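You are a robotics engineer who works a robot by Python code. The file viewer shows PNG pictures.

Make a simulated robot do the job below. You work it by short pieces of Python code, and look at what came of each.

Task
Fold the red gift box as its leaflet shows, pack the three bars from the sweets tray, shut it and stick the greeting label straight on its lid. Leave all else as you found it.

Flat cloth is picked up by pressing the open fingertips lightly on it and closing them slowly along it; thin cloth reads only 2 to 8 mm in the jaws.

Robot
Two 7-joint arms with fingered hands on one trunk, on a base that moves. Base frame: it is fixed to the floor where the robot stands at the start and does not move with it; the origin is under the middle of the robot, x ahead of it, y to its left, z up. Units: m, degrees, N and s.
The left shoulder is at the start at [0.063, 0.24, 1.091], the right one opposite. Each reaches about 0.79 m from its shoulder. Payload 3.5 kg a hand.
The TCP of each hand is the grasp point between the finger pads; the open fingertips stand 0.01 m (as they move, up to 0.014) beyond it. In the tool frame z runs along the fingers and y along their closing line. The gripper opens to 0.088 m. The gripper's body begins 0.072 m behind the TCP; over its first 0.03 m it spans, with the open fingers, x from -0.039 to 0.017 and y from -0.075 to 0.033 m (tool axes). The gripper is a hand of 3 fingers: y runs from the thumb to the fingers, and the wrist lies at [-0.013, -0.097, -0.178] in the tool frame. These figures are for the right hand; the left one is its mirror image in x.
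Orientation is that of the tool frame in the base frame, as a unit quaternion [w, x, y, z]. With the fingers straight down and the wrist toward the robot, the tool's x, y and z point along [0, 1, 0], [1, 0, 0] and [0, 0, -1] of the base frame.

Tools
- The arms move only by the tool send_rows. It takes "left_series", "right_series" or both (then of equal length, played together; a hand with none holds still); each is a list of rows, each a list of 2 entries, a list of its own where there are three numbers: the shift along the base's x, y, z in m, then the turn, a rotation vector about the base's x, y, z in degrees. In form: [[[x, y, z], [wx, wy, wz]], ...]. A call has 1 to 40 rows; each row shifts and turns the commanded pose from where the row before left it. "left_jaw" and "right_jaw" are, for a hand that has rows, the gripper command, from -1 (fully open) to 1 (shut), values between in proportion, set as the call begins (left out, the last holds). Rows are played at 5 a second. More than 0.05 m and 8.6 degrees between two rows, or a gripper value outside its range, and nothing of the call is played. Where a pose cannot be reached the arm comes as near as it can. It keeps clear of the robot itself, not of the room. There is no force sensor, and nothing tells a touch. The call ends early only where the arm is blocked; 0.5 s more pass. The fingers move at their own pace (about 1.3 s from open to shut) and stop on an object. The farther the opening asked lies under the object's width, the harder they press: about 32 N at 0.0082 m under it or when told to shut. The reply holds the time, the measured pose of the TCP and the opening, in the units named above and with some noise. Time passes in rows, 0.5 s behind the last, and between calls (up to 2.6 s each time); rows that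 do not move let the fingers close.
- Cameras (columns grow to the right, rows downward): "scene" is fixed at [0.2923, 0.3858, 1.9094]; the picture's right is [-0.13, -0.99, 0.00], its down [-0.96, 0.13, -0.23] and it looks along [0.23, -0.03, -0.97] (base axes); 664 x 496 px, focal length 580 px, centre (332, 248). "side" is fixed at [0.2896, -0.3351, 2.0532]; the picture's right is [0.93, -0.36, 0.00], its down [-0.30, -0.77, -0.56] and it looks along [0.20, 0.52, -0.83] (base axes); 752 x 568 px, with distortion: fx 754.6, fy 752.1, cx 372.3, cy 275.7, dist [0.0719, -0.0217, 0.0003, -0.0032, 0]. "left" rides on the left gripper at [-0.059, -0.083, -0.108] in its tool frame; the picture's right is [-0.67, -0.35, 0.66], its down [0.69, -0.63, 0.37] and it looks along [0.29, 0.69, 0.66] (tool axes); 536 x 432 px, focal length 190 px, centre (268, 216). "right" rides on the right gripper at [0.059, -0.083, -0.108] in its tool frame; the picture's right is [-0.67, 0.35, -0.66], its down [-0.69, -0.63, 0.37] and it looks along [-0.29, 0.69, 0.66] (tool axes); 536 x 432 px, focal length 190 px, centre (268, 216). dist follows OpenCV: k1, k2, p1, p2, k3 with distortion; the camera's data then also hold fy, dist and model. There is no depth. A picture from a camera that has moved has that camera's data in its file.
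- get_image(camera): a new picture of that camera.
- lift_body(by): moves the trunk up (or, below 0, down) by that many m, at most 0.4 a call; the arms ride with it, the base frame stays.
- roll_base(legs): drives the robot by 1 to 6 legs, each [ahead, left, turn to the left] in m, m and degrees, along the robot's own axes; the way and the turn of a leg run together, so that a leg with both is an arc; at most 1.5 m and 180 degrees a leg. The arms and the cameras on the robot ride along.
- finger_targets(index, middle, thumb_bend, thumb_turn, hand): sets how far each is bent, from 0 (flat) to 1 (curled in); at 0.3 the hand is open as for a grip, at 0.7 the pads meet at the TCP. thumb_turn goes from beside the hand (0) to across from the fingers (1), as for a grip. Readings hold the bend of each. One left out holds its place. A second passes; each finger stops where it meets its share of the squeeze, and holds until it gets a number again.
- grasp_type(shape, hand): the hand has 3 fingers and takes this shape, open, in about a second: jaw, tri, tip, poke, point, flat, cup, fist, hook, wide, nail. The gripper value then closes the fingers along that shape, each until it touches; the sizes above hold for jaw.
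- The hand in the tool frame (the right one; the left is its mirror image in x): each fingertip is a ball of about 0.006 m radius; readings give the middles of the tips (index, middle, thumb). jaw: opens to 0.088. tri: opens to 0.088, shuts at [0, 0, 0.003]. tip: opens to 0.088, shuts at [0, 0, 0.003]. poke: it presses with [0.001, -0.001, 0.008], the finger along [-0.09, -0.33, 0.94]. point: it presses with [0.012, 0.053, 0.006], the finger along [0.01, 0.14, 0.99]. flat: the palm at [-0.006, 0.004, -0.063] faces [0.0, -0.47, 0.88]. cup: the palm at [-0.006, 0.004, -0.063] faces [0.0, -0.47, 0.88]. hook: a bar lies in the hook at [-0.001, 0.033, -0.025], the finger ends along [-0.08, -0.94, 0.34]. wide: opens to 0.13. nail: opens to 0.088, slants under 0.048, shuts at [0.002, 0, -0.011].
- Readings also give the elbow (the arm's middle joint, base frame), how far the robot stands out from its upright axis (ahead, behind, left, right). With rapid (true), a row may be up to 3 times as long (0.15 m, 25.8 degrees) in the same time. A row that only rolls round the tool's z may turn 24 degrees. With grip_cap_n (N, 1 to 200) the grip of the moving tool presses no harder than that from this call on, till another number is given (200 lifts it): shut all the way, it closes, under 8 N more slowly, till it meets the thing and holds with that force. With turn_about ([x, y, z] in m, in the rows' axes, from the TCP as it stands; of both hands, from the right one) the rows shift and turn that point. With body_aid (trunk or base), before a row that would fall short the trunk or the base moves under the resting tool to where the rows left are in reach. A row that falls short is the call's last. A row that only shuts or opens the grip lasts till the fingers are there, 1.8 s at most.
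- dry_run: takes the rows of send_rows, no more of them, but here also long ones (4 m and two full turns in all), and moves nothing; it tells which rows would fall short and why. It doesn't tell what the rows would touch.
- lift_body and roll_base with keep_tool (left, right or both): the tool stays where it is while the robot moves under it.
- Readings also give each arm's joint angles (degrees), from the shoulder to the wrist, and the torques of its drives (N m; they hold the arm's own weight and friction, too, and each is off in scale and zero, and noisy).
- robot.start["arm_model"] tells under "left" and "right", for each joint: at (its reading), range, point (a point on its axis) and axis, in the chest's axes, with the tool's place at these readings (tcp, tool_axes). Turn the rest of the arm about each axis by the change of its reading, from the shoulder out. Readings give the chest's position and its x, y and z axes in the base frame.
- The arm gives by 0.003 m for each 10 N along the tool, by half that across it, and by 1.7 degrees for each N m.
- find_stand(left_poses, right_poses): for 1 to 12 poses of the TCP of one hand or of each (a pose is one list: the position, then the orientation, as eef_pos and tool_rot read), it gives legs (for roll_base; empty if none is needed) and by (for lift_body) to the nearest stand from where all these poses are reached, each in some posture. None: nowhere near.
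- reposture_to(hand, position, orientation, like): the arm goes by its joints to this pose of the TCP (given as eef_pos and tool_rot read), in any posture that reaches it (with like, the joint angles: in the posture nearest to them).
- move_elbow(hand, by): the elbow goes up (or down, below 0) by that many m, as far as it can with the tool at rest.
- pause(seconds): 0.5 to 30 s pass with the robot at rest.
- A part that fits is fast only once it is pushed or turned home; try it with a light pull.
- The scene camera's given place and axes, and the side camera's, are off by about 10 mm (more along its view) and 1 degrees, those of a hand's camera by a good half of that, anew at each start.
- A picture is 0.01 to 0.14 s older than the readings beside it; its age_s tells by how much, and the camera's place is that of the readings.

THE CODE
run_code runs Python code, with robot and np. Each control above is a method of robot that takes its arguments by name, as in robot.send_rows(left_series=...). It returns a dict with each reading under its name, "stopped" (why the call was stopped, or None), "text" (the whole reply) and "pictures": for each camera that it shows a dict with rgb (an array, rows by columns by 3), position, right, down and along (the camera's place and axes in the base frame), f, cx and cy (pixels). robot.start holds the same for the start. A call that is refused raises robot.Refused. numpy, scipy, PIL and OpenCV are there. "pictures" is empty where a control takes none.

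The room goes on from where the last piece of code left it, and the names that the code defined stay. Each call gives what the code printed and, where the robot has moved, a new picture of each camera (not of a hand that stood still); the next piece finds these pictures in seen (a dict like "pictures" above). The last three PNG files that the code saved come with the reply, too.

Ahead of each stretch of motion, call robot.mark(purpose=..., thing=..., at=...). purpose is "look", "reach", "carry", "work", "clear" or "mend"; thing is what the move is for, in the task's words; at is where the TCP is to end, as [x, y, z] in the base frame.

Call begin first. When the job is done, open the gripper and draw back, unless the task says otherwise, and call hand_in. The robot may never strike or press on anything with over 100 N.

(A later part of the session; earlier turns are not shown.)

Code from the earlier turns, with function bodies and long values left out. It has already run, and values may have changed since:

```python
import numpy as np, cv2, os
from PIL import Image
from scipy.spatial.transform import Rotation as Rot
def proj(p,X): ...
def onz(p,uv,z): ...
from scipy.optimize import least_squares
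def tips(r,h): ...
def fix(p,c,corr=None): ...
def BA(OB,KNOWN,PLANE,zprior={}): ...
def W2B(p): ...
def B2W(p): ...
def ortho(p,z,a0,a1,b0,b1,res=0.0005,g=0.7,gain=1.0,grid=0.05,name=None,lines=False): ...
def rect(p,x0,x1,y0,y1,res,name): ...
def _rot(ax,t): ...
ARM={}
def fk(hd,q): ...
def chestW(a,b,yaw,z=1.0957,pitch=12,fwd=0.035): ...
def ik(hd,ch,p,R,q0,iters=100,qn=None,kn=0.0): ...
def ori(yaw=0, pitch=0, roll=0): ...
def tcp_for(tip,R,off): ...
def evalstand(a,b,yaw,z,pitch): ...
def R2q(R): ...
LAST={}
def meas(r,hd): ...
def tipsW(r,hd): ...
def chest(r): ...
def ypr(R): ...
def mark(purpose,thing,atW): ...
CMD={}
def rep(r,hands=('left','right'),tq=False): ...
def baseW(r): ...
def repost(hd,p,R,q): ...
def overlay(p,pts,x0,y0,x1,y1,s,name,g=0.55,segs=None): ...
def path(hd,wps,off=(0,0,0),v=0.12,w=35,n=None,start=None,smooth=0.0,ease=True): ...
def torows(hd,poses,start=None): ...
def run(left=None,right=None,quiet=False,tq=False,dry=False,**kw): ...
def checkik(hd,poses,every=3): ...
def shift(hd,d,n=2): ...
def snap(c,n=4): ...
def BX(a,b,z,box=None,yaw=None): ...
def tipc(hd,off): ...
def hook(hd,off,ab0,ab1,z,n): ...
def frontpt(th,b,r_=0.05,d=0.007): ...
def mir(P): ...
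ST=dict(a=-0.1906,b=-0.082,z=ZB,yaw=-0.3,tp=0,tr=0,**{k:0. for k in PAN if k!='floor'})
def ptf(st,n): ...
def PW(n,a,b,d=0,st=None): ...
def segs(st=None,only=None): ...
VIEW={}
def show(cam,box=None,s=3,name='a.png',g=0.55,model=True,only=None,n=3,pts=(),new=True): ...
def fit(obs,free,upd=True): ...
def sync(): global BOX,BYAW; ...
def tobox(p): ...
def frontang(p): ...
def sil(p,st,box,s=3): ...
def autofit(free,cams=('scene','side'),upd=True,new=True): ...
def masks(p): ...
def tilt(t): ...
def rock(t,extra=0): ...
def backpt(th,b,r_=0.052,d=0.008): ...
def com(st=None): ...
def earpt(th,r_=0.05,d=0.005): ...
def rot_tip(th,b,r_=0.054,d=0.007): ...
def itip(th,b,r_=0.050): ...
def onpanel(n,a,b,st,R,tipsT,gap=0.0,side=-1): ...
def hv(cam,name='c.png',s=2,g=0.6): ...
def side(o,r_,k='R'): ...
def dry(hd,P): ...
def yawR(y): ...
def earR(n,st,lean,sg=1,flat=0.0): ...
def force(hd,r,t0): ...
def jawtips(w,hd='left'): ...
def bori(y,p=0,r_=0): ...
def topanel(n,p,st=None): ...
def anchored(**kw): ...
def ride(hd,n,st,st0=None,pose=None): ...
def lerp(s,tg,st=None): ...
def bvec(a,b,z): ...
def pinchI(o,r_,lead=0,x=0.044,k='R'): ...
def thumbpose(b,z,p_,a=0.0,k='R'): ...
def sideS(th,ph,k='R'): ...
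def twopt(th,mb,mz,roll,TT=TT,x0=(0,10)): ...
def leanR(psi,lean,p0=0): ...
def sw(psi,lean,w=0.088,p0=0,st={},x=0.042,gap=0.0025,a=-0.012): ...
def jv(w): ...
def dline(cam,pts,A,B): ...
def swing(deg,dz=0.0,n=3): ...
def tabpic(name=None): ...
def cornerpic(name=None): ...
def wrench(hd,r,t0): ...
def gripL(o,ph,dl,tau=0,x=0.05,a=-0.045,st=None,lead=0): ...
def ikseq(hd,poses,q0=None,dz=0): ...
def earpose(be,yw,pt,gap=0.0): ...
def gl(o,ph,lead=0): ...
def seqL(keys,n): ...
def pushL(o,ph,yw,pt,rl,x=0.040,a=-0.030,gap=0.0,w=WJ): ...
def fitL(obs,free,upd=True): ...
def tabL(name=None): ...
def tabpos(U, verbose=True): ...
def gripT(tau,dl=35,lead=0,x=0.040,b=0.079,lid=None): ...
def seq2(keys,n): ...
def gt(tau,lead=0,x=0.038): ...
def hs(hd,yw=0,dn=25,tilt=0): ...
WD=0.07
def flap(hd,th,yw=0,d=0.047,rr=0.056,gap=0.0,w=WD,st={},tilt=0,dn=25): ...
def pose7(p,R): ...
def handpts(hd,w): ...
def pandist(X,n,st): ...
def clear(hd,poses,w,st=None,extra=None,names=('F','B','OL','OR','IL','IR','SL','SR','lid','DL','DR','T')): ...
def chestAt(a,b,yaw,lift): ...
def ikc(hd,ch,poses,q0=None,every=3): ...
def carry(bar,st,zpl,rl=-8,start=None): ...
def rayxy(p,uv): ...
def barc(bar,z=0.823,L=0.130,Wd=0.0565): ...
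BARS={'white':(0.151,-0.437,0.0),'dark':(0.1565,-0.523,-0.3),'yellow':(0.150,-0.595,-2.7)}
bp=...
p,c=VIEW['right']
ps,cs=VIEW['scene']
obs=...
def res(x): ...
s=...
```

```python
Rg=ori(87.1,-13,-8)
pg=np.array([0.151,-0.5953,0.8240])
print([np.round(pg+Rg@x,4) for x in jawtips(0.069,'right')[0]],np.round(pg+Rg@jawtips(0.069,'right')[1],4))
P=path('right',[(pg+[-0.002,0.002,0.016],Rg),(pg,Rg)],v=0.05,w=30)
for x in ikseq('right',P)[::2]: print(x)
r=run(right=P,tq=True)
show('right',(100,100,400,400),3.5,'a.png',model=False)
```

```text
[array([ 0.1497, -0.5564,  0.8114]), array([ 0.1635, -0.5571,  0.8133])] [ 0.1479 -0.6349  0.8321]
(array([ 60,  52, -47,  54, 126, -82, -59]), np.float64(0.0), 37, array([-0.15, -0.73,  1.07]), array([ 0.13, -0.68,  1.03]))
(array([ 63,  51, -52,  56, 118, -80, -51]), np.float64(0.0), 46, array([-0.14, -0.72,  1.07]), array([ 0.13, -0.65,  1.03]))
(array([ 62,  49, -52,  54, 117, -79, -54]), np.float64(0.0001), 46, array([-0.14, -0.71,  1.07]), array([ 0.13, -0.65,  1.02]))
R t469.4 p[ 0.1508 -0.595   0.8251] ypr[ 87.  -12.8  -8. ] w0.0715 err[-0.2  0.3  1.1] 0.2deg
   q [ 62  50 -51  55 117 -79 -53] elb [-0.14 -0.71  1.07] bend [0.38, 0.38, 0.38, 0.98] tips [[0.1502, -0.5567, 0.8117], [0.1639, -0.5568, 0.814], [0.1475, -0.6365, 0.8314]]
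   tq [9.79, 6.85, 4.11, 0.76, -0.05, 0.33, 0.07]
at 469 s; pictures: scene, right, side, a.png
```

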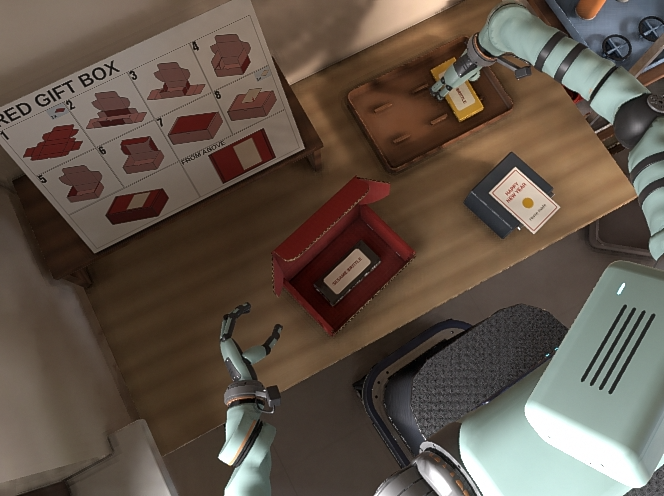

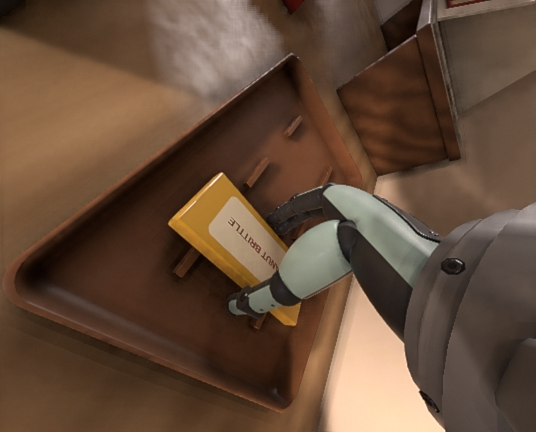

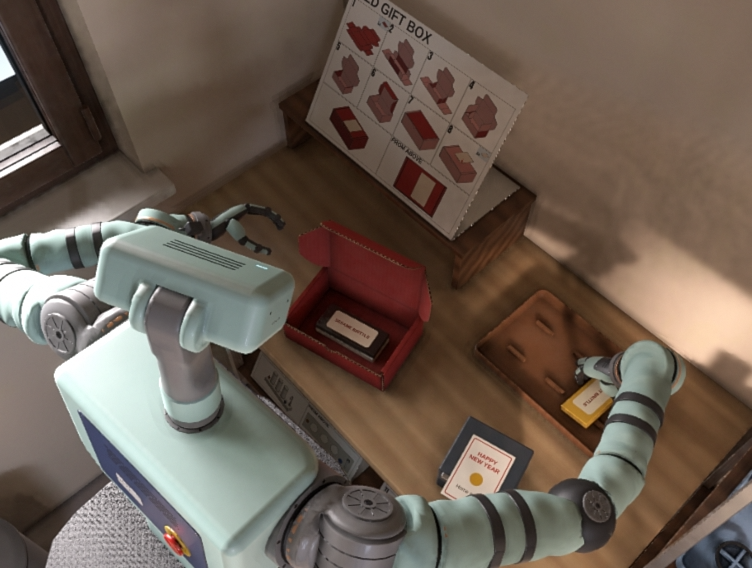

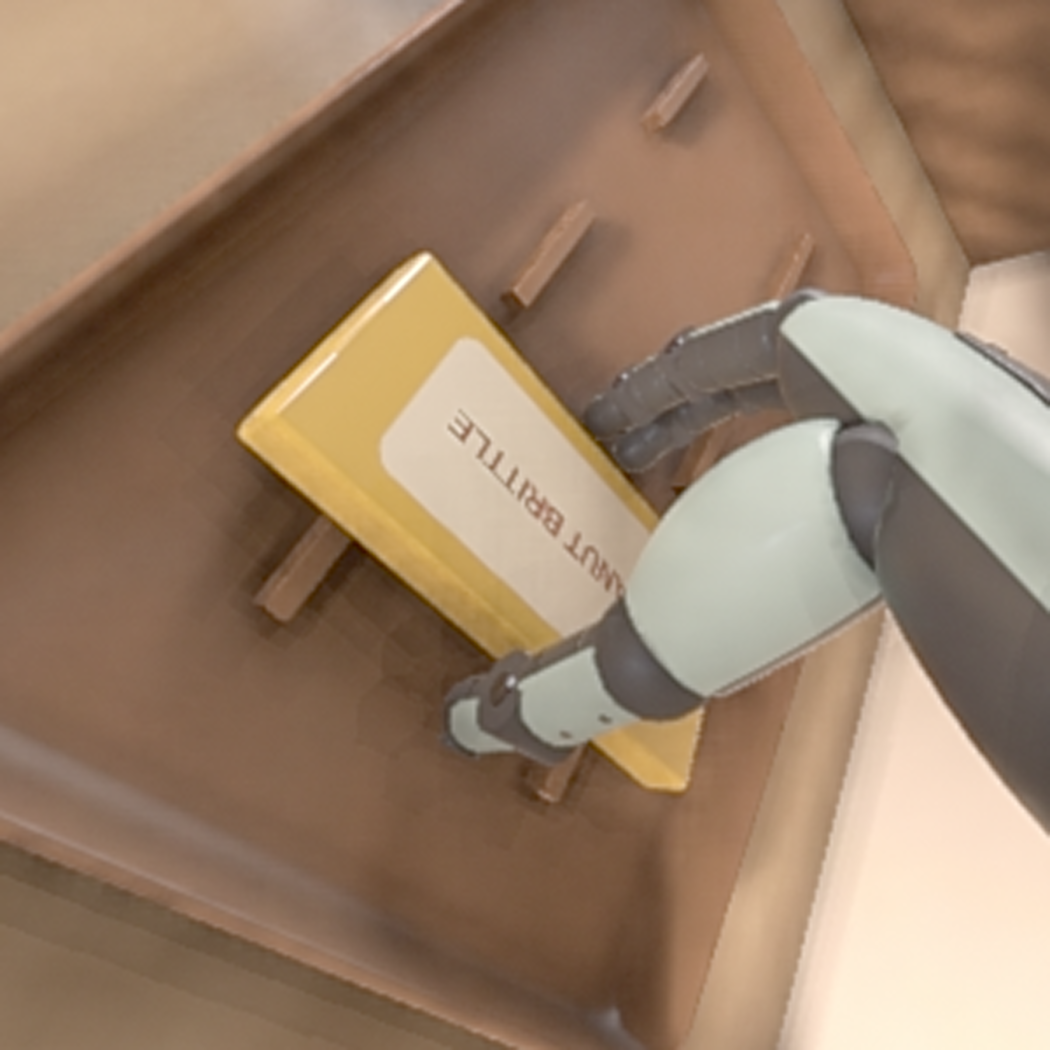

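```python
r=run(right=shift('right',(0,-0.0005,-0.0015),1)*2,right_jaw=1,grip_cap_n=12,tq=True)
a1=show('right',(100,100,400,400),2.5,None,model=False)
if r['right_width']>0.046:
    pl=BX(0.002,0,0.841); mark('carry','yellow bar',pl)
    r=run(right=path('right',[(CMD['right'][0]+[-0.004,0,0.042],ori(87.1,-6,-8))],v=0.1),tq=True)
a2=show('right',(100,100,400,400),2.5,None,model=False); Image.fromarray(np.hstack([a1,a2])).save('a.png')
```

```text
R t470.3 p[ 0.1508 -0.5947  0.8224] ypr[ 87.1 -13.   -8.2] w0.0561 err[-0.2  1.1 -0.1] 0.2deg
   q [ 62  50 -51  55 116 -79 -53] elb [-0.15 -0.71  1.07] bend [0.45, 0.45, 0.44, 0.99] tips [[0.1488, -0.563, 0.8115], [0.1626, -0.5639, 0.8125], [0.1481, -0.6291, 0.8276]]
   tq [9.8, 6.63, 4.2, 0.73, -0.05, 0.25, 0.06]
R t472.1 p[ 0.1482 -0.5942  0.8656] ypr[86.9 -5.8 -8. ] w0.0501 err[1.2 1.6 1.1] 0.3deg
   q [ 61  54 -46  58 124 -83 -54] elb [-0.15 -0.73  1.08] bend [0.47, 0.47, 0.48, 0.99] tips [[0.1464, -0.5641, 0.8586], [0.1592, -0.5626, 0.8602], [0.1449, -0.6258, 0.8664]]
   tq [9.71, 7.21, 4.56, 0.68, 0.17, 0.38, 0.04]
at 472 s; pictures: scene, right, side, a.png
```

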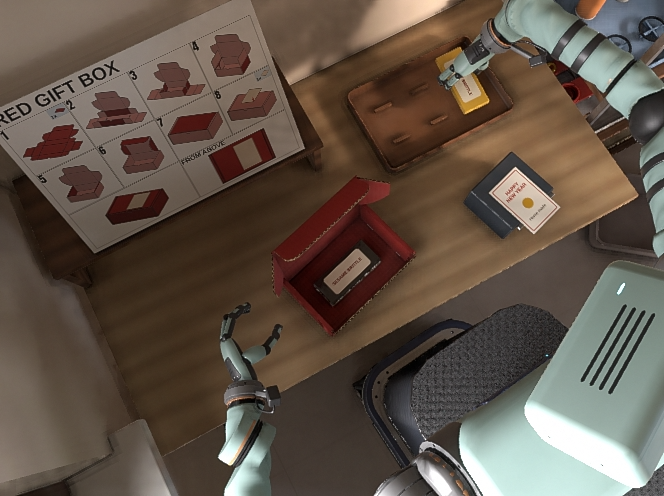

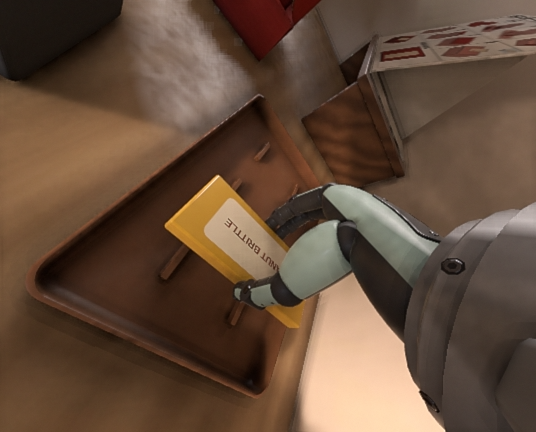

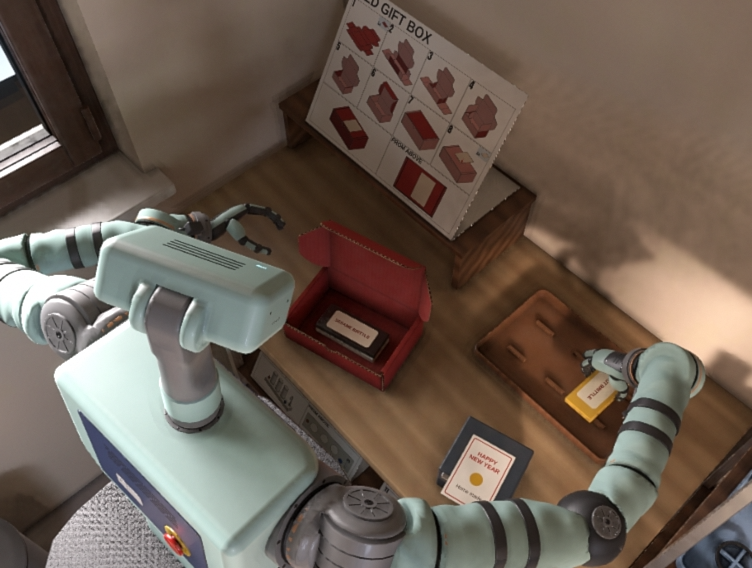

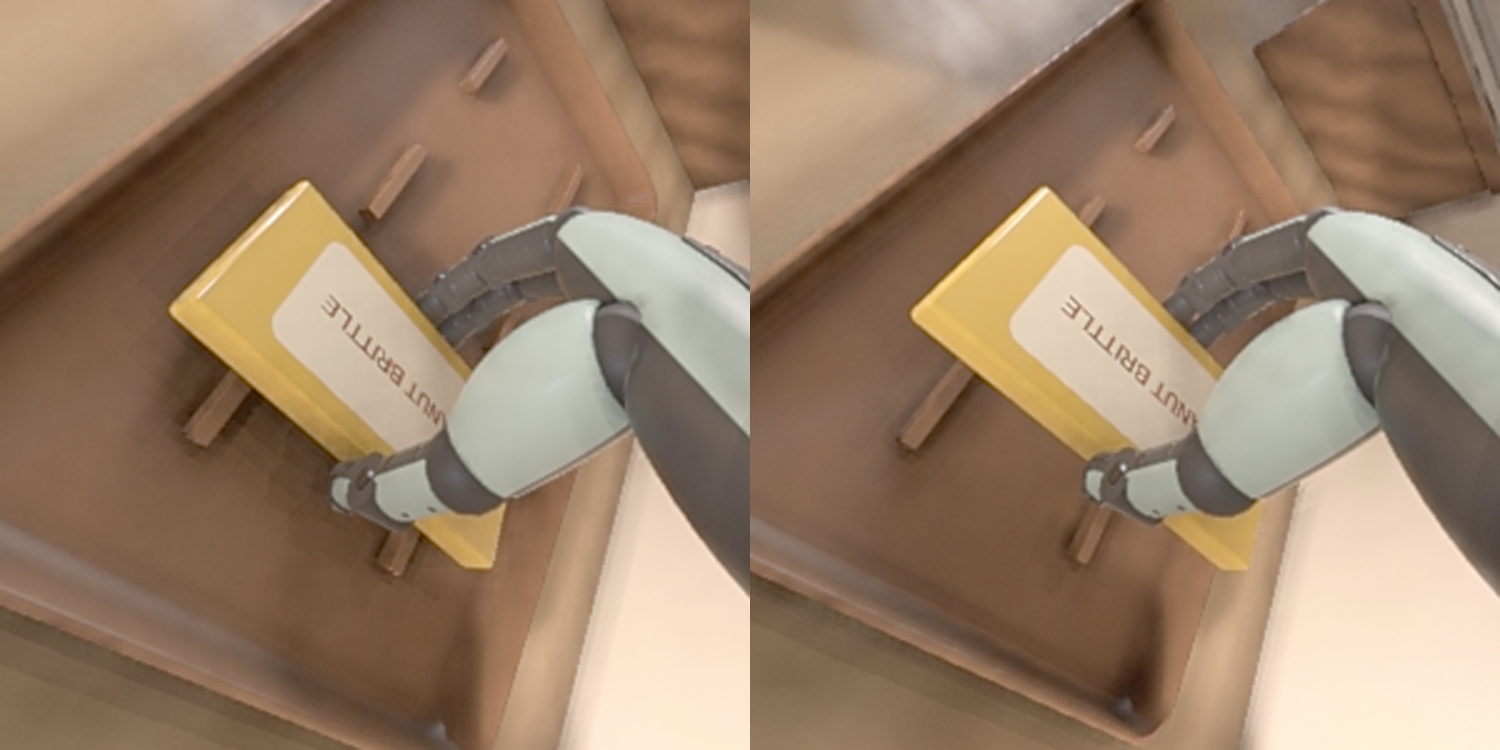

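```python
pg0,Rg,wp=carry(BARS['yellow'],ST,0.8385,rl=-8)
Rf=ori(ST['yaw'],1.5,-8)
P1=path('right',wp[1:-1]+[(BX(0.0,0,0.862),Rf)],v=0.18,w=36,smooth=0.25)
P1+=path('right',[(BX(0.002,0,0.8385),Rf)],v=0.06,start=P1[-1])
clear('right',P1,0.0565,extra=bp)
r=run(right=P1,tq=True)
show('right',(60,40,420,400),3,'a.png',model=False)
show('scene',(250,150,450,360),5,'b.png',model=False)
```

```text
right {'F': '28@18/10', 'B': '20@23/2', 'IL': '35@23/47', 'IR': '35@20/20', 'SL': '37@19/45', 'SR': '35@18/20', 'lid': '20@23/7', 'DR': '28@13/7'}
R t477.3 p[-0.0834 -0.2027  0.8423] ypr[15.6  1.3 -8.1] w0.0497 err[0.  0.9 3.8] 0.2deg
   q [  74   10  -80   99   67 -119  128] elb [-0.12 -0.5   1.04] bend [0.47, 0.46, 0.48, 0.99] tips [[-0.0546, -0.1913, 0.84], [-0.05, -0.2033, 0.8405], [-0.1146, -0.2114, 0.8401]]
   tq [6.81, 1.49, 3.79, 0.52, -0.23, 0.16, 0.01]
at 477 s; pictures: scene, right, side, a.png, b.png
```

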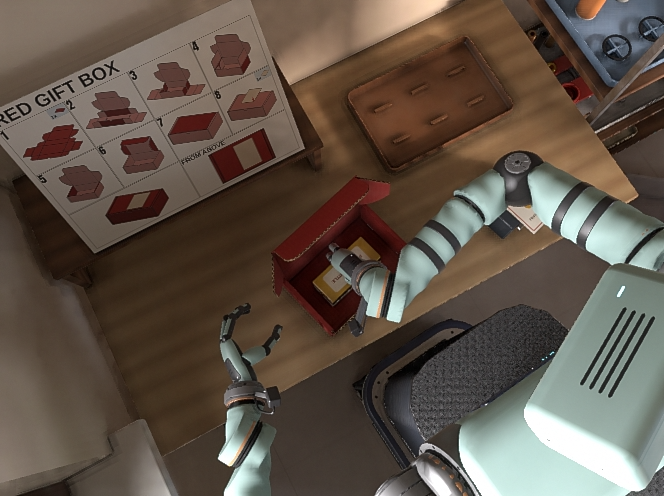

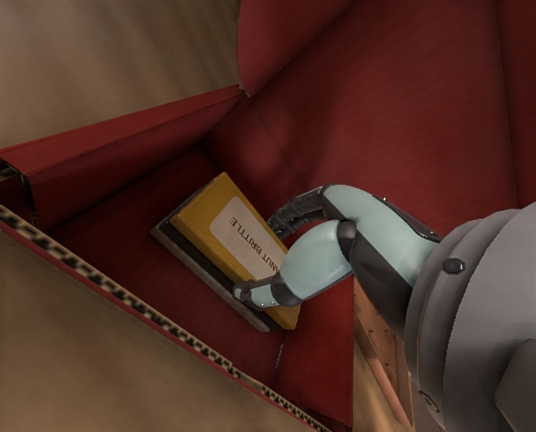

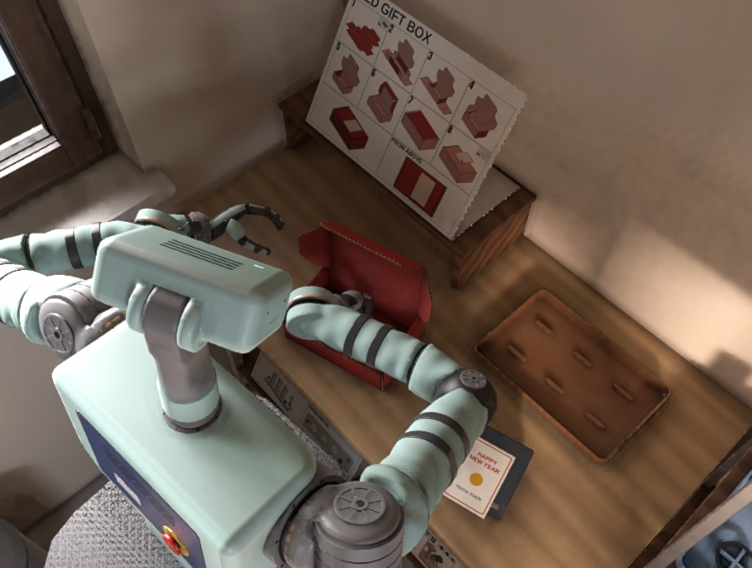

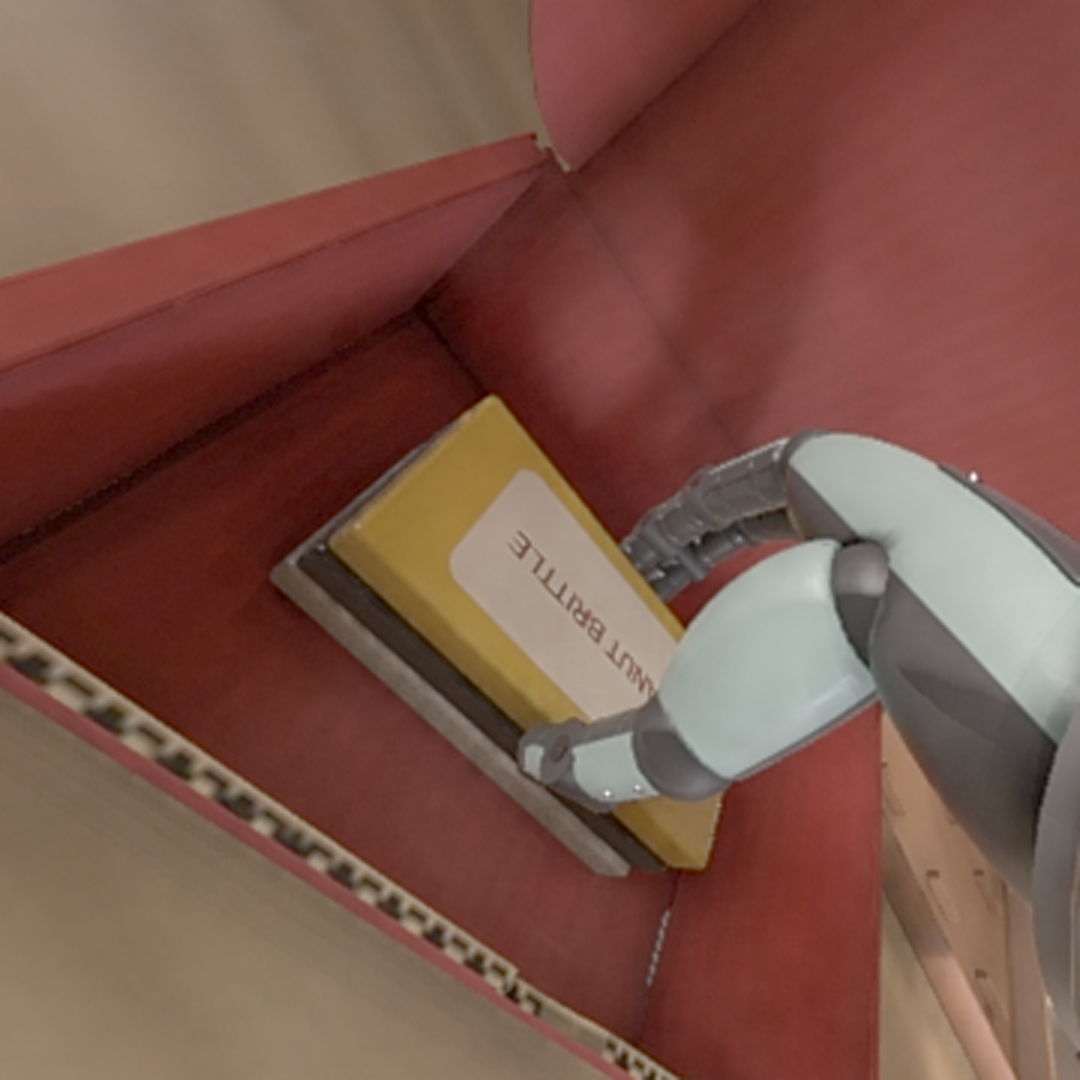

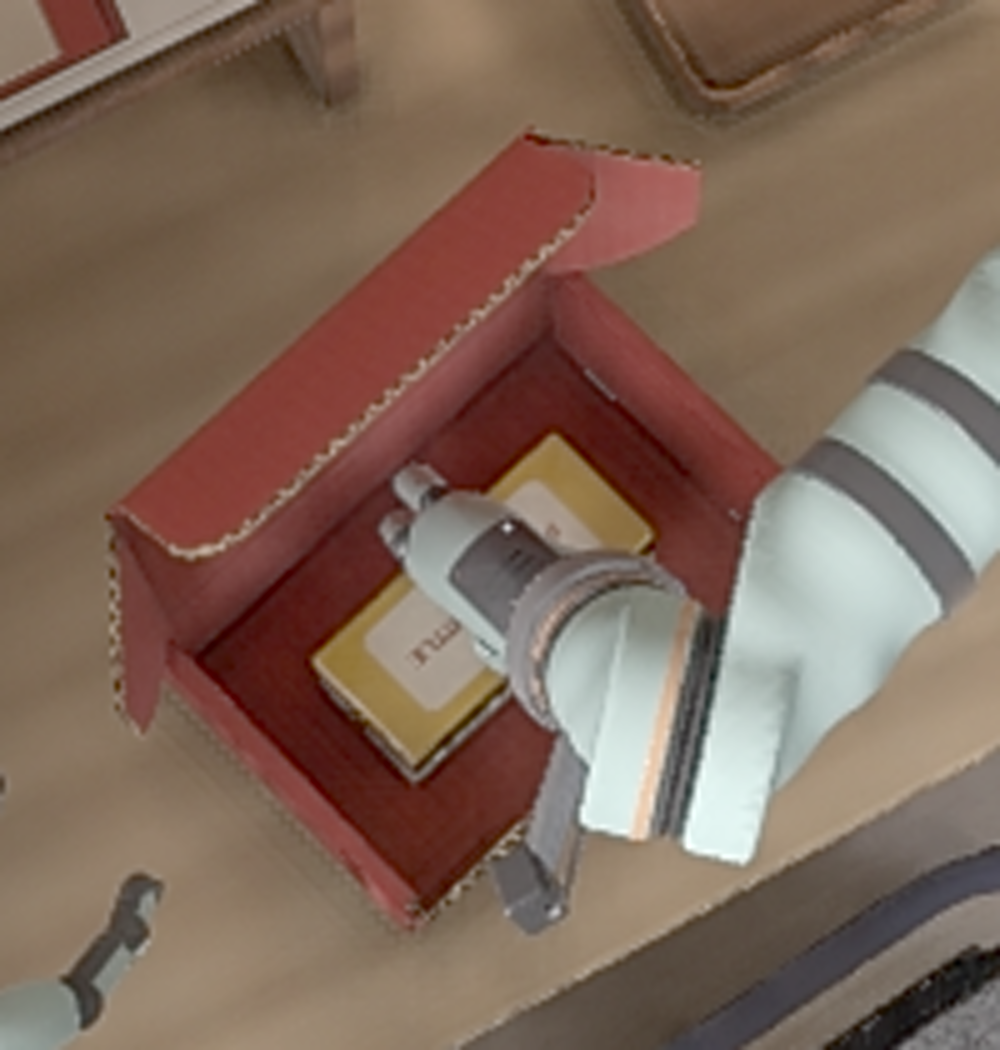

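```python
print(ARM['right']['rng'].T); print(ARM['left']['rng'].T); print('WD',WD)
def pinchR(yaw,dn,up):
    d=np.radians(dn); z=np.array([np.cos(d),0,-np.sin(d)]); y=np.array([np.sin(d),0,np.cos(d)])*(1 if up else -1)
    return yawR(yaw)@np.column_stack([np.cross(y,z),y,z])
rng_=np.random.default_rng(0)
def ikbest(hd,ch,p,R,n=14):
    rg=ARM[hd]['rng']; out=[]
    for i in range(n):
        q0=np.array(LAST['r'][hd+'_joint angles'],float) if i==0 else rg[:,0]+(rg[:,1]-rg[:,0])*(0.15+0.7*rng_.random(7))
        q,e,pts=ik(hd,ch,p,R,q0)
        if e<0.002: out.append((int(np.minimum(q-rg[:,0],rg[:,1]-q).min()),np.round(q).astype(int),np.round(pts[3],2)))
    out.sort(key=lambda x:-x[0]); return out
for (ba,bb,by,lf) in [(-0.62,-0.35,5,0.06),(-0.68,-0.36,5,0.06)]:
    ch=chestAt(ba,bb,by,lf)
    for up in (True,False):
        for yo in (0,25):
            for nm,p,dn in (('pick',np.array([-0.181,-0.5765,0.8747]),0),('place',BX(-0.047,-0.019,0.895),12)):
                o=ikbest('right',ch,p,pinchR(16+yo,dn,up),8)
                print(ba,'thumb below' if up else 'thumb top',yo,nm,[(x[0],x[1].tolist(),x[2].tolist()) for x in o[:2]])
```

```text
[[ -66.  -23. -147.    2. -164. -164. -172.]
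 [ 170.  147.  147.  144.  164.  164.  172.]]
[[ -66.  -23. -147.    2. -164. -164. -172.]
 [ 170.  147.  147.  144.  164.  164.  172.]]
WD 0.07
-0.62 thumb below 0 pick [(44, [30, 60, -85, 99, 39, 120, -78], [-0.42, -0.81, 1.0]), (35, [-12, 13, -2, 97, -15, 59, -2], [-0.62, -0.66, 0.87])]
-0.62 thumb below 0 place [(34, [46, 12, -79, 81, -52, -93, 138], [-0.35, -0.57, 0.92]), (12, [14, -10, -36, 80, 31, 44, -66], [-0.51, -0.51, 0.86])]
-0.62 thumb below 25 pick [(55, [11, 57, -50, 89, 19, 90, -25], [-0.48, -0.82, 0.97]), (55, [9, 55, -45, 89, 17, 87, -22], [-0.49, -0.82, 0.96])]
-0.62 thumb below 25 place [(18, [14, -5, -26, 84, -22, 28, 7], [-0.5, -0.54, 0.86]), (17, [54, 25, -86, 86, -64, -75, 155], [-0.31, -0.63, 0.96])]
-0.62 thumb top 0 pick [(5, [67, 81, -110, 139, 0, -70, -48], [-0.37, -0.84, 1.15]), (2, [95, 68, -145, 138, -1, -80, -21], [-0.3, -0.77, 1.2])]
-0.62 thumb top 0 place [(40, [75, 17, -77, 99, 58, -102, -61], [-0.25, -0.55, 1.05]), (39, [104, 16, -106, 99, 66, -78, -44], [-0.24, -0.5, 1.18])]
-0.62 thumb top 25 pick [(15, [-10, 41, 2, 128, -139, 60, -35], [-0.59, -0.79, 0.93]), (14, [85, 88, -131, 130, -42, -34, -41], [-0.38, -0.84, 1.2])]
-0.62 thumb top 25 place [(30, [109, 24, -116, 105, 46, -48, -60], [-0.23, -0.54, 1.22]), (24, [36, 2, -36, 104, 40, -100, -133], [-0.39, -0.54, 0.9])]
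-0.68 thumb below 0 pick [(53, [23, 53, -63, 90, 44, 96, -59], [-0.5, -0.8, 0.96]), (35, [-1, 13, -2, 89, -13, 57, -3], [-0.62, -0.66, 0.86])]
-0.68 thumb below 0 place [(27, [52, 9, -76, 68, -52, -87, 144], [-0.39, -0.56, 0.94]), (18, [31, -5, -41, 67, -104, -54, 137], [-0.48, -0.53, 0.88])]
-0.68 thumb below 25 pick [(65, [20, 52, -50, 79, 20, 87, -19], [-0.51, -0.81, 0.96]), (65, [21, 53, -52, 79, 21, 88, -20], [-0.5, -0.81, 0.96])]
-0.68 thumb below 25 place [(43, [67, 21, -98, 71, 81, 83, -57], [-0.33, -0.59, 1.01]), (19, [27, -4, -24, 70, -12, 32, 1], [-0.49, -0.54, 0.88])]
-0.68 thumb top 0 pick [(15, [27, 71, -51, 129, 19, -60, -89], [-0.49, -0.86, 1.05]), (14, [51, 78, -82, 129, 11, -60, -67], [-0.44, -0.85, 1.11])]
-0.68 thumb top 0 place [(38, [103, 15, -106, 85, 67, -67, -58], [-0.3, -0.51, 1.18]), (36, [71, 14, -68, 85, 52, -94, -78], [-0.32, -0.55, 1.03])]
-0.68 thumb top 25 pick [(25, [7, 62, -19, 119, -135, 39, -10], [-0.55, -0.85, 1.0]), (23, [39, 85, -66, 121, 14, -17, -110], [-0.48, -0.87, 1.12])]
-0.68 thumb top 25 place [(50, [91, 28, -95, 91, 57, -53, -94], [-0.29, -0.59, 1.14]), (39, [101, 26, -108, 91, 55, -44, -84], [-0.29, -0.56, 1.18])]
at 477 s; pictures: none, as the robot has not moved
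```

```python
def lidst(al,**k): return dict(lid=al+(90-ST['B']),**k)   # al = lid angle from the vertical
def fl(hd,th,al=None,gap=0,rr=0.082,d=0.037,yw=0,tilt=0,w=0.07):
    st={} if al is None else lidst(al)
    return flap(hd,th,yw,d,rr,gap,w,st,tilt)
def pinchLid(hd,al,tau,s=0.033,r_=0.088,b=0.0,gT=0.0,gF=0.0,st0=None):
    st=dict(st0 or ST,**lidst(al,T=tau))
    th=PW('T',0.2735+s,b,-0.0075-gT,st); fg=PW('lid',0.1385+r_,b,-0.0075-gF,st)
    y=fg-th; L=np.linalg.norm(y); y/=L; x=yawR(st['yaw'])@[0,1.,0]; z=np.cross(x,y); R=np.column_stack([x,y,z])
    return ((th+fg)/2-0.002*z,R),L-0.012,st
for al,tau in ((40,53),(50,80),(58,106),(66,106),(72,104)):
    (p_,R_),w_,st=pinchLid('left',al,tau); print(al,tau,np.round(tobox(p_),3),ypr(R_),round(w_,4),'tip',np.round(tobox(PW('T',0.335,0,0,st)),4)); clear('left',[(p_,R_)],w_,st,names=('F','lid','T'))
ch=chestAt(-0.66,-0.33,5.2,0.06)
for hd in ('left','right'):
    P=path(hd,[fl(hd,48,gap=0.03),fl(hd,48),fl(hd,98)]+[fl(hd,98,al,tilt=al*0.4) for al in (10,20,30,40,48)],start=(BX(-0.03,0,0.93),CMD['right'][1]) if hd=='right' else None,v=0.05)
    print(hd,len(P)); q=ikc(hd,ch,P,every=6)
    if hd=='left':
        P=path(hd,[(BX(-0.02,0.1,1.03),ori(15.5,-10,30))]+[pinchLid(hd,al,tau)[0] for al,tau in ((40,53),(50,80),(58,106),(66,106),(72,104))],start=P[-1],v=0.05); ikc(hd,ch,P,q0=q,every=6)
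```

```text
40 53 [-0.012  0.     0.963] [ 15.5 -28.1   0. ] 0.0665 tip [-0.0757  0.      0.9711]
left {'lid': '-2@0/0', 'T': '-1@0/10'}
50 80 [-0.025 -0.     0.94 ] [15.5 -7.2  0. ] 0.0595 tip [-0.078   0.      0.9182]
left {'lid': '-2@0/0', 'T': '-1@0/10'}
58 106 [-0.029  0.     0.92 ] [15.5 10.5  0. ] 0.0492 tip [-0.0589 -0.      0.8834]
left {'F': '40@0/10', 'lid': '-2@0/5', 'T': '-1@0/10'}
66 106 [-0.034  0.     0.906] [15.5 18.5  0. ] 0.0492 tip [-0.0594  0.      0.8649]
left {'F': '22@0/10', 'lid': '-2@0/0', 'T': '-2@0/10'}
72 104 [-0.038 -0.     0.895] [15.5 23.8  0. ] 0.0501 tip [-0.0602 -0.      0.8513]
left {'F': '10@0/10', 'lid': '-2@0/0', 'T': '-1@0/10'}
left 25
   0 [ 29  67 -29 104  61 -22  93] e0.0000 m 40 elb [-0.54  0.18  1.05] wr [-0.27  0.08  1.03]
   6 [ 41  67 -42  94 112 -18  41] e0.0000 m 50 elb [-0.5   0.17  1.06] wr [-0.23  0.08  1.02]
   12 [ 43  67 -47 104  68 -14  84] e0.0000 m 40 elb [-0.5   0.17  1.07] wr [-0.25  0.03  1.02]
   18 [ 25  58 -33 108  47 -11  82] e0.0000 m 35 elb [-0.55  0.16  1.  ] wr [-0.3   0.02  0.97]
   24 [ 18  52 -32 105  36  -1  73] e0.0001 m 38 elb [-0.57  0.14  0.96] wr [-0.32  0.01  0.92]
   0 [ 18  53 -30 108  37  -8  74] e0.0000 m 36 elb [-0.57  0.14  0.97] wr [-0.32  0.01  0.93]
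   6 [ 32  58 -30 119  49 -54  90] e0.0000 m 25 elb [-0.52  0.16  1.01] wr [-0.3  -0.03  1.04]
   12 [  63   55  -45  114   79 -105  105] e0.0000 m 29 elb [-0.41  0.12  1.09] wr [-0.25 -0.11  1.15]
   18 [  93   43  -70   90  115 -145  120] e0.0000 m 18 elb [-0.33  0.03  1.19] wr [-0.17 -0.21  1.2 ]
   24 [  87   36  -59   80  110 -135  112] e0.0001 m 28 elb [-0.32  0.01  1.15] wr [-0.14 -0.21  1.19]
   30 [  82   30  -51   70  105 -124  102] e0.0001 m 40 elb [-0.32 -0.01  1.12] wr [-0.11 -0.2   1.17]
   36 [  71   35  -56   98   73 -114  115] e0.0000 m 46 elb [-0.35  0.02  1.07] wr [-0.21 -0.22  1.11]
   42 [  64   34  -67  107   43 -113  126] e0.0000 m 37 elb [-0.37  0.03  1.03] wr [-0.27 -0.24  1.03]
   43 [  64   34  -69  107   40 -113  128] e0.0000 m 36 elb [-0.37  0.03  1.03] wr [-0.28 -0.24  1.02]
right 42
   0 [ 84  18 -68  81  69 -99  97] e0.0002 m 41 elb [-0.28 -0.52  1.1 ] wr [-0.21 -0.24  1.11]
   6 [ 77  28 -61  86  68 -82  89] e0.0000 m 51 elb [-0.28 -0.58  1.08] wr [-0.17 -0.31  1.11]
   12 [ 68  36 -51  83  75 -60  73] e0.0000 m 58 elb [-0.29 -0.64  1.06] wr [-0.12 -0.41  1.09]
   18 [ 60  36 -39  70 103 -48  41] e0.0000 m 58 elb [-0.31 -0.65  1.03] wr [-0.08 -0.49  1.05]
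   24 [ 55  34 -33  70 112 -47  35] e0.0000 m 51 elb [-0.33 -0.65  1.  ] wr [-0.08 -0.51  1.02]
   30 [ 49  36 -36  83 103 -39  39] e0.0000 m 59 elb [-0.35 -0.67  0.99] wr [-0.12 -0.5   1.01]
   36 [ 38  33 -31  87 104 -34  19] e0.0000 m 55 elb [-0.39 -0.67  0.94] wr [-0.16 -0.51  0.95]
   41 [ 32  27 -25  84 110 -36   1] e0.0000 m 49 elb [-0.42 -0.66  0.91] wr [-0.17 -0.51  0.92]
at 477 s; pictures: none, as the robot has not moved
```

```python
def fl(hd,th,al=None,gap=0,rr=0.082,d=0.037,yw=0,tilt=0,w=0.06,dn=42):
    st={} if al is None else lidst(al)
    return flap(hd,th,yw,d,rr,gap,w,st,tilt,dn)
for hd in ('left','right'):
    n='DL' if hd=='left' else 'DR'
    seq=[(48,None,0.02),(48,None,0),(65,None,0),(80,None,0),(98,None,0)]+[(98,al,0) for al in (10,20,30,40,48)]
    P=[fl(hd,th,al,g) for th,al,g in seq]
    sts=[dict(ST,**{n:th},**({} if al is None else lidst(al))) for th,al,g in seq]
    clear(hd,P,0.06,sts)
    q0=[29,67,-29,104,61,-22,93] if hd=='left' else [68,36,-51,83,75,-60,73]
    ikc(hd,ch,P,q0=q0,every=2)
    print([np.round(tobox(p),3).tolist() for p,_ in P])
pre=fl('right',48,gap=0.02)
P=path('right',[(BX(-0.004,0,0.875),Rf),(BX(-0.035,-0.04,0.925),ori(15.5,0,-12)),(BX(-0.05,-0.13,0.95),ori(15.5,0,-30)),(BX(-0.025,-0.17,0.955),ori(15.5,0,-42)),pre],v=0.14,smooth=0.25)
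print(ypr(pre[1])); clear('right',P,0.066)
for x in ikseq('right',P)[::3]: print(x)
```

```text
left {'F': '25@9/10', 'OL': '14@9/5', 'IL': '15@9/5', 'SL': '13@9/5', 'lid': '18@9/2', 'DL': '-2@1/0', 'T': '37@6/2'}
   0 [ 53  71 -52  97  85 -29  72] e0.0000 m 47 elb [-0.48  0.17  1.11] wr [-0.22  0.06  1.07]
   2 [ 52  71 -51 103  73 -32  85] e0.0000 m 41 elb [-0.48  0.18  1.1 ] wr [-0.23  0.03  1.07]
   4 [ 52  68 -49 106  67 -35  93] e0.0000 m 38 elb [-0.47  0.17  1.09] wr [-0.24  0.01  1.07]
   6 [ 45  69 -47 113  57 -36 100] e0.0000 m 31 elb [-0.49  0.18  1.08] wr [-0.27 -0.    1.05]
   8 [ 39  67 -45 114  50 -36 103] e0.0000 m 29 elb [-0.51  0.18  1.06] wr [-0.29 -0.01  1.02]
   9 [ 37  66 -45 114  48 -35 103] e0.0000 m 29 elb [-0.51  0.17  1.05] wr [-0.29 -0.01  1.01]
[[0.039, 0.146, 0.957], [0.026, 0.131, 0.958], [0.017, 0.124, 0.959], [0.011, 0.116, 0.96], [0.007, 0.105, 0.96], [-0.015, 0.105, 0.949], [-0.028, 0.105, 0.938], [-0.038, 0.105, 0.926], [-0.046, 0.105, 0.913], [-0.05, 0.105, 0.901]]
right {'F': '25@9/10', 'OR': '14@9/5', 'IR': '15@9/5', 'SR': '13@9/5', 'lid': '18@9/2', 'DR': '-2@1/0', 'T': '37@6/2'}
   0 [ 64  38 -42  68 102 -51  43] e0.0001 m 60 elb [-0.3  -0.65  1.05] wr [-0.06 -0.5   1.07]
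   2 [ 63  40 -45  77  96 -48  52] e0.0000 m 63 elb [-0.31 -0.67  1.05] wr [-0.09 -0.48  1.07]
   4 [ 63  40 -47  81  91 -47  58] e0.0000 m 62 elb [-0.31 -0.67  1.05] wr [-0.11 -0.46  1.07]
   6 [ 57  44 -47  90  84 -44  63] e0.0000 m 53 elb [-0.33 -0.69  1.03] wr [-0.14 -0.47  1.05]
   8 [ 53  44 -48  93  80 -42  64] e0.0000 m 50 elb [-0.34 -0.7   1.02] wr [-0.16 -0.48  1.02]
   9 [ 52  44 -48  93  79 -41  63] e0.0002 m 50 elb [-0.35 -0.7   1.01] wr [-0.16 -0.48  1.01]
[[0.039, -0.146, 0.957], [0.026, -0.131, 0.958], [0.017, -0.124, 0.959], [0.011, -0.116, 0.96], [0.007, -0.105, 0.96], [-0.015, -0.105, 0.949], [-0.028, -0.105, 0.938], [-0.038, -0.105, 0.926], [-0.046, -0.105, 0.913], [-0.05, -0.105, 0.901]]
[15.5 -0.  48. ]
right {'F': '19@2/10', 'B': '21@0/1', 'lid': '21@0/2', 'DR': '1@15/2'}
(array([  75,   10,  -79,   99,   69, -120,  129]), np.float64(0.0002), 33, array([-0.12, -0.5 ,  1.04]), array([-0.19, -0.22,  1.03]))
(array([  78,   13,  -76,  108,   81, -132,  137]), np.float64(0.0), 31, array([-0.11, -0.51,  1.06]), array([-0.2 , -0.24,  1.07]))
(array([  86,   20,  -78,  117,  100, -143,  148]), np.float64(0.0), 20, array([-0.09, -0.53,  1.11]), array([-0.21, -0.26,  1.1 ]))
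(array([  96,   26,  -86,  122,  113, -148,  153]), np.float64(0.0), 15, array([-0.09, -0.54,  1.17]), array([-0.21, -0.29,  1.11]))
(array([  94,   32,  -85,  122,  112, -151,  146]), np.float64(0.0001), 12, array([-0.09, -0.58,  1.17]), array([-0.18, -0.31,  1.11]))
(array([  73,   37,  -63,  125,   93, -142,  128]), np.float64(0.0), 18, array([-0.11, -0.64,  1.08]), array([-0.15, -0.36,  1.13]))
(array([  59,   39,  -47,  126,   79, -121,  109]), np.float64(0.0), 17, array([-0.14, -0.67,  1.03]), array([-0.12, -0.4 ,  1.13]))
(array([  48,   40,  -36,  125,   73, -100,   96]), np.float64(0.0), 19, array([-0.17, -0.69,  0.99]), array([-0.1 , -0.45,  1.12]))
(array([ 40,  38, -29, 121,  72, -83,  86]), np.float64(0.0), 22, array([-0.2 , -0.7 ,  0.97]), array([-0.08, -0.48,  1.09]))
(array([ 35,  36, -24, 117,  74, -72,  78]), np.float64(0.0), 26, array([-0.23, -0.7 ,  0.95]), array([-0.06, -0.5 ,  1.07]))
at 477 s; pictures: none, as the robot has not moved
```

```python
pre=fl('right',48,gap=0.022)
P=path('right',[(BX(-0.004,0,0.875),Rf),(BX(-0.035,-0.04,0.925),ori(15.5,0,4)),(BX(-0.048,-0.125,0.95),ori(15.5,0,24)),(BX(-0.03,-0.175,0.955),ori(15.5,0,42)),(pre[0]+yawR(15.5)@[-0.02,-0.022,0],pre[1])],v=0.14,smooth=0.25)
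clear('right',P,0.066)
for x in ikseq('right',P)[::3]: print(x)
```

```text
right {'F': '19@2/10', 'B': '21@0/1', 'lid': '21@0/2', 'DR': '20@13/0'}
(array([  75,   10,  -79,  100,   69, -121,  129]), np.float64(0.0002), 33, array([-0.12, -0.5 ,  1.04]), array([-0.19, -0.22,  1.03]))
(array([  75,   18,  -74,  113,   76, -125,  134]), np.float64(0.0), 30, array([-0.11, -0.54,  1.06]), array([-0.19, -0.26,  1.08]))
(array([  67,   36,  -64,  131,   72, -112,  129]), np.float64(0.0), 12, array([-0.12, -0.64,  1.05]), array([-0.18, -0.37,  1.11]))
(array([ 49,  55, -48, 138,  64, -79, 108]), np.float64(0.0001), 6, array([-0.19, -0.75,  1.04]), array([-0.15, -0.48,  1.1 ]))
(array([ 41,  61, -41, 129,  68, -53,  90]), np.float64(0.0), 15, array([-0.22, -0.79,  1.04]), array([-0.11, -0.53,  1.07]))
at 477 s; pictures: none, as the robot has not moved
```

```python
mark('clear','yellow bar',P[-1][0])
r=run(right=shift('right',(0,0,0.001),1),right_jaw=jv(0.066),quiet=True); print(r['right_width'])
r=run(right=P,tq=True)
print(B2W([0,0,0]))
show('scene',(250,150,450,360),5,'b.png')
show('side',(240,180,480,420),4,'c.png')
```

```text
0.0655
R t482.6 p[-0.0197 -0.3631  0.9551] ypr[15.4  0.2 47.6] w0.0655 err[ 0.7 -1.1 -1.4] 0.5deg
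   q [ 42  58 -40 123  71 -50  85] elb [-0.22 -0.78  1.03] bend [0.4, 0.4, 0.41, 0.99] tips [[0.0159, -0.3473, 0.9566], [0.0196, -0.3565, 0.9464], [-0.058, -0.3723, 0.9533]]
   tq [6.84, 4.84, 4.81, 1.22, -0.33, 0.46, 0.05]
[-0.68068951 -0.33132415  0.        ]
at 483 s; pictures: scene, right, side, b.png, c.png
```

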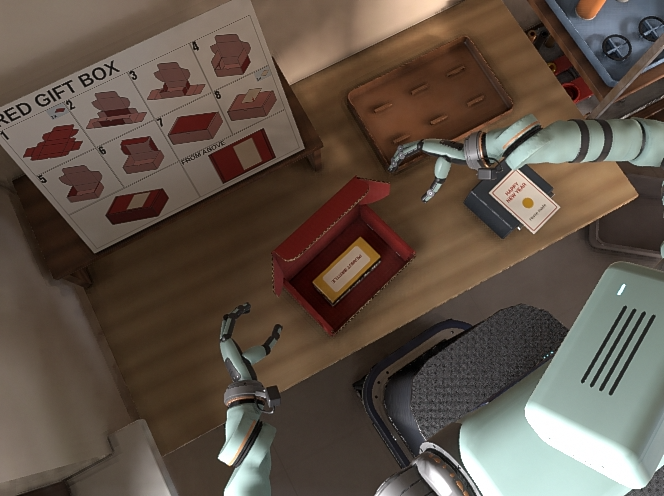

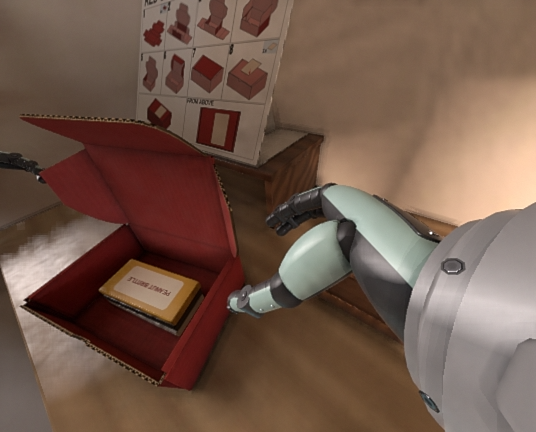

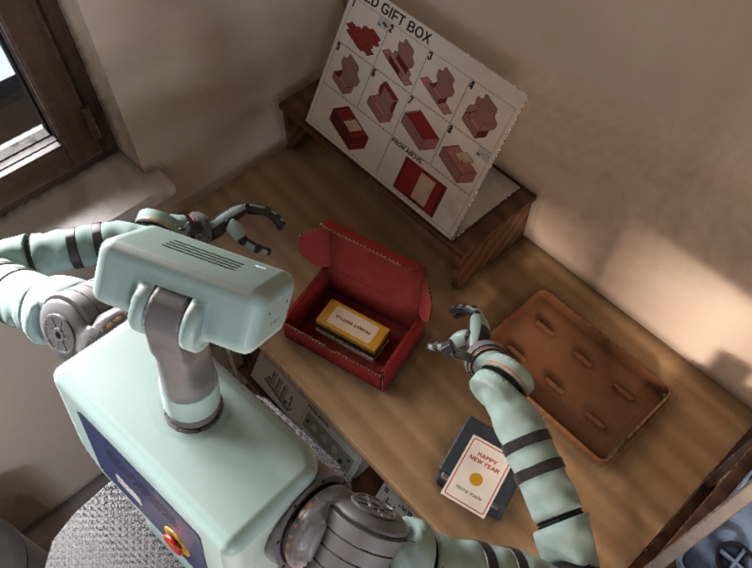

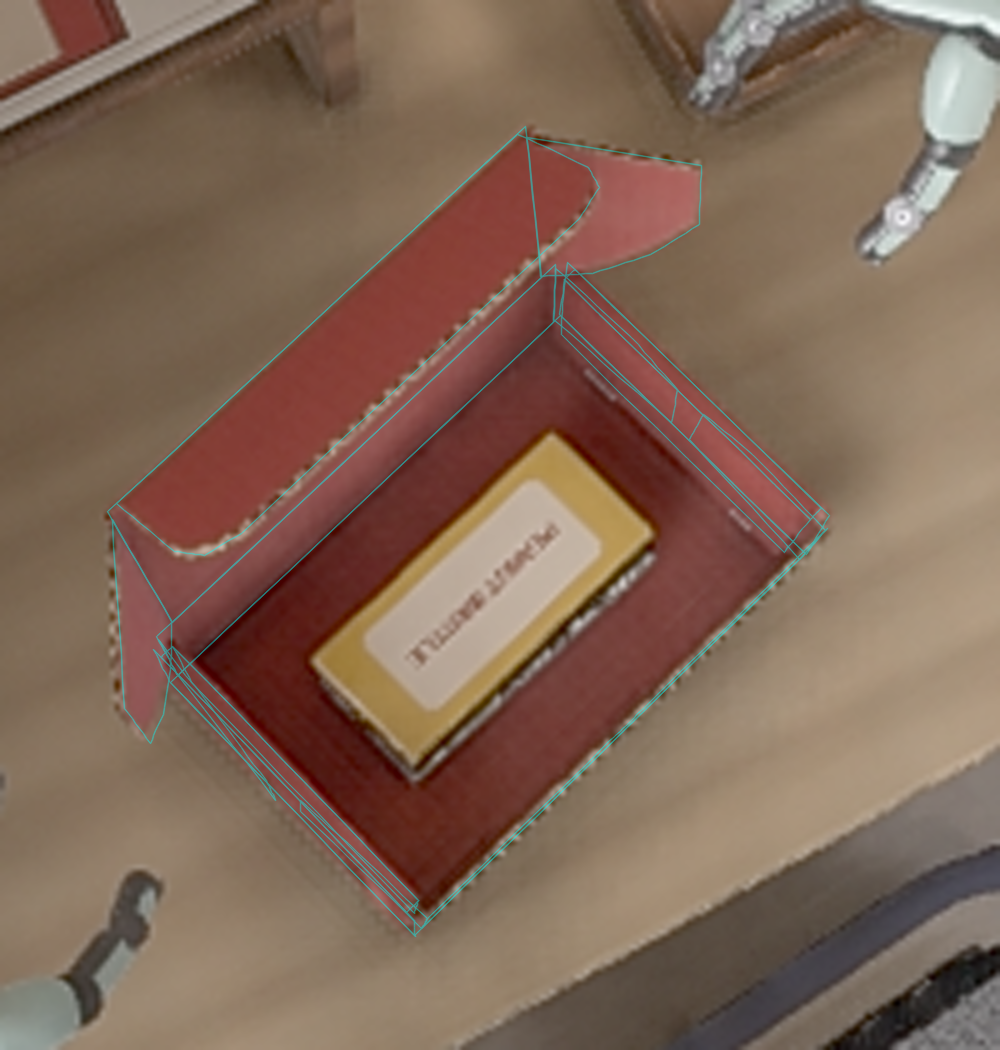

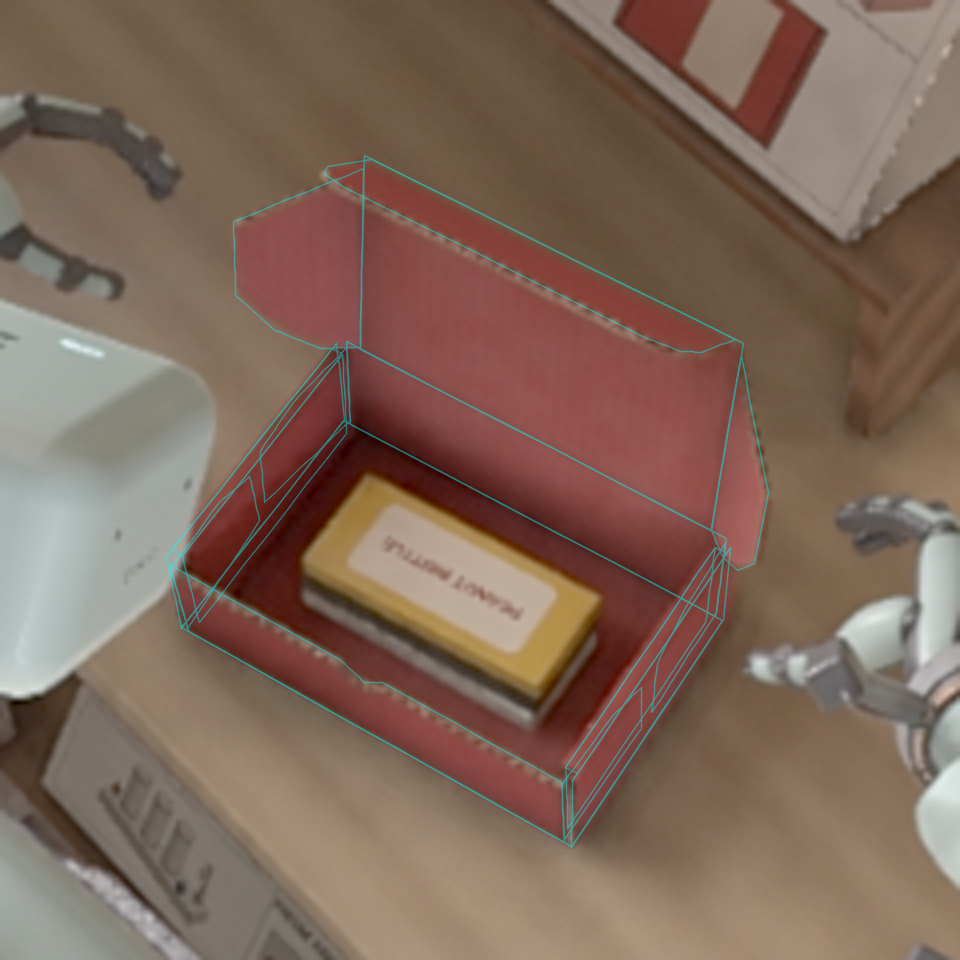

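```python
mark('reach','dust flaps of the box',fl('right',48,gap=0.012)[0])
r=robot.roll_base(legs=[[-0.18,0.012,0]],keep_tool='both'); rep(r); print(chest(r)[0])
for hd in ('left','right'): CMD[hd]=meas(r,hd)
PL=path('left',[fl('left',48,gap=0.012)],v=0.08); PR=path('right',[fl('right',48,gap=0.012)],v=0.08,n=len(PL))
clear('left',PL,0.06); clear('right',PR,0.06)
for x in ikseq('left',PL)[::2]: print(x)
a=show('left',(130,40,536,432),2.5,'a.png'); a=show('right',(0,80,330,410),3,'b.png')
```

```text
L t487.1 p[-0.1148 -0.019   0.9635] ypr[ 30.1  -0.4 -64.7] w0.0486 err[-2.1  3.1 -1.3] 0.3deg
   q [ 25  66 -23 105  62 -25  93] elb [-0.56  0.17  1.04] bend [0.48, 0.47, 0.48, 1.0] tips [[-0.0849, -0.0088, 0.9669], [-0.0889, -0.0024, 0.9537], [-0.1411, -0.0357, 0.9627]]
R t487.1 p[-0.0209 -0.3604  0.9548] ypr[15.3 -0.2 47.8] w0.0655 err[-0.5  1.5 -1.7] 0.2deg
   q [ 61  42 -42  74 102 -51  44] elb [-0.32 -0.69  1.05] bend [0.4, 0.4, 0.41, 0.99] tips [[0.0146, -0.3445, 0.9561], [0.0183, -0.3537, 0.9459], [-0.0592, -0.3699, 0.9532]]
[-0.65043258 -0.3387624   1.1579    ]
left {'lid': '32@3/0', 'DL': '11@3/0'}
right {'lid': '32@3/0', 'DR': '11@3/0'}
(array([ 31,  68, -29, 103,  67, -25,  87]), np.float64(0.0), 41, array([-0.54,  0.17,  1.05]), array([-0.27,  0.07,  1.04]))
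(array([ 44,  69, -41,  98,  81, -31,  74]), np.float64(0.0), 45, array([-0.5 ,  0.17,  1.08]), array([-0.23,  0.06,  1.06]))
at 487 s; pictures: scene, side, a.png, b.png
```

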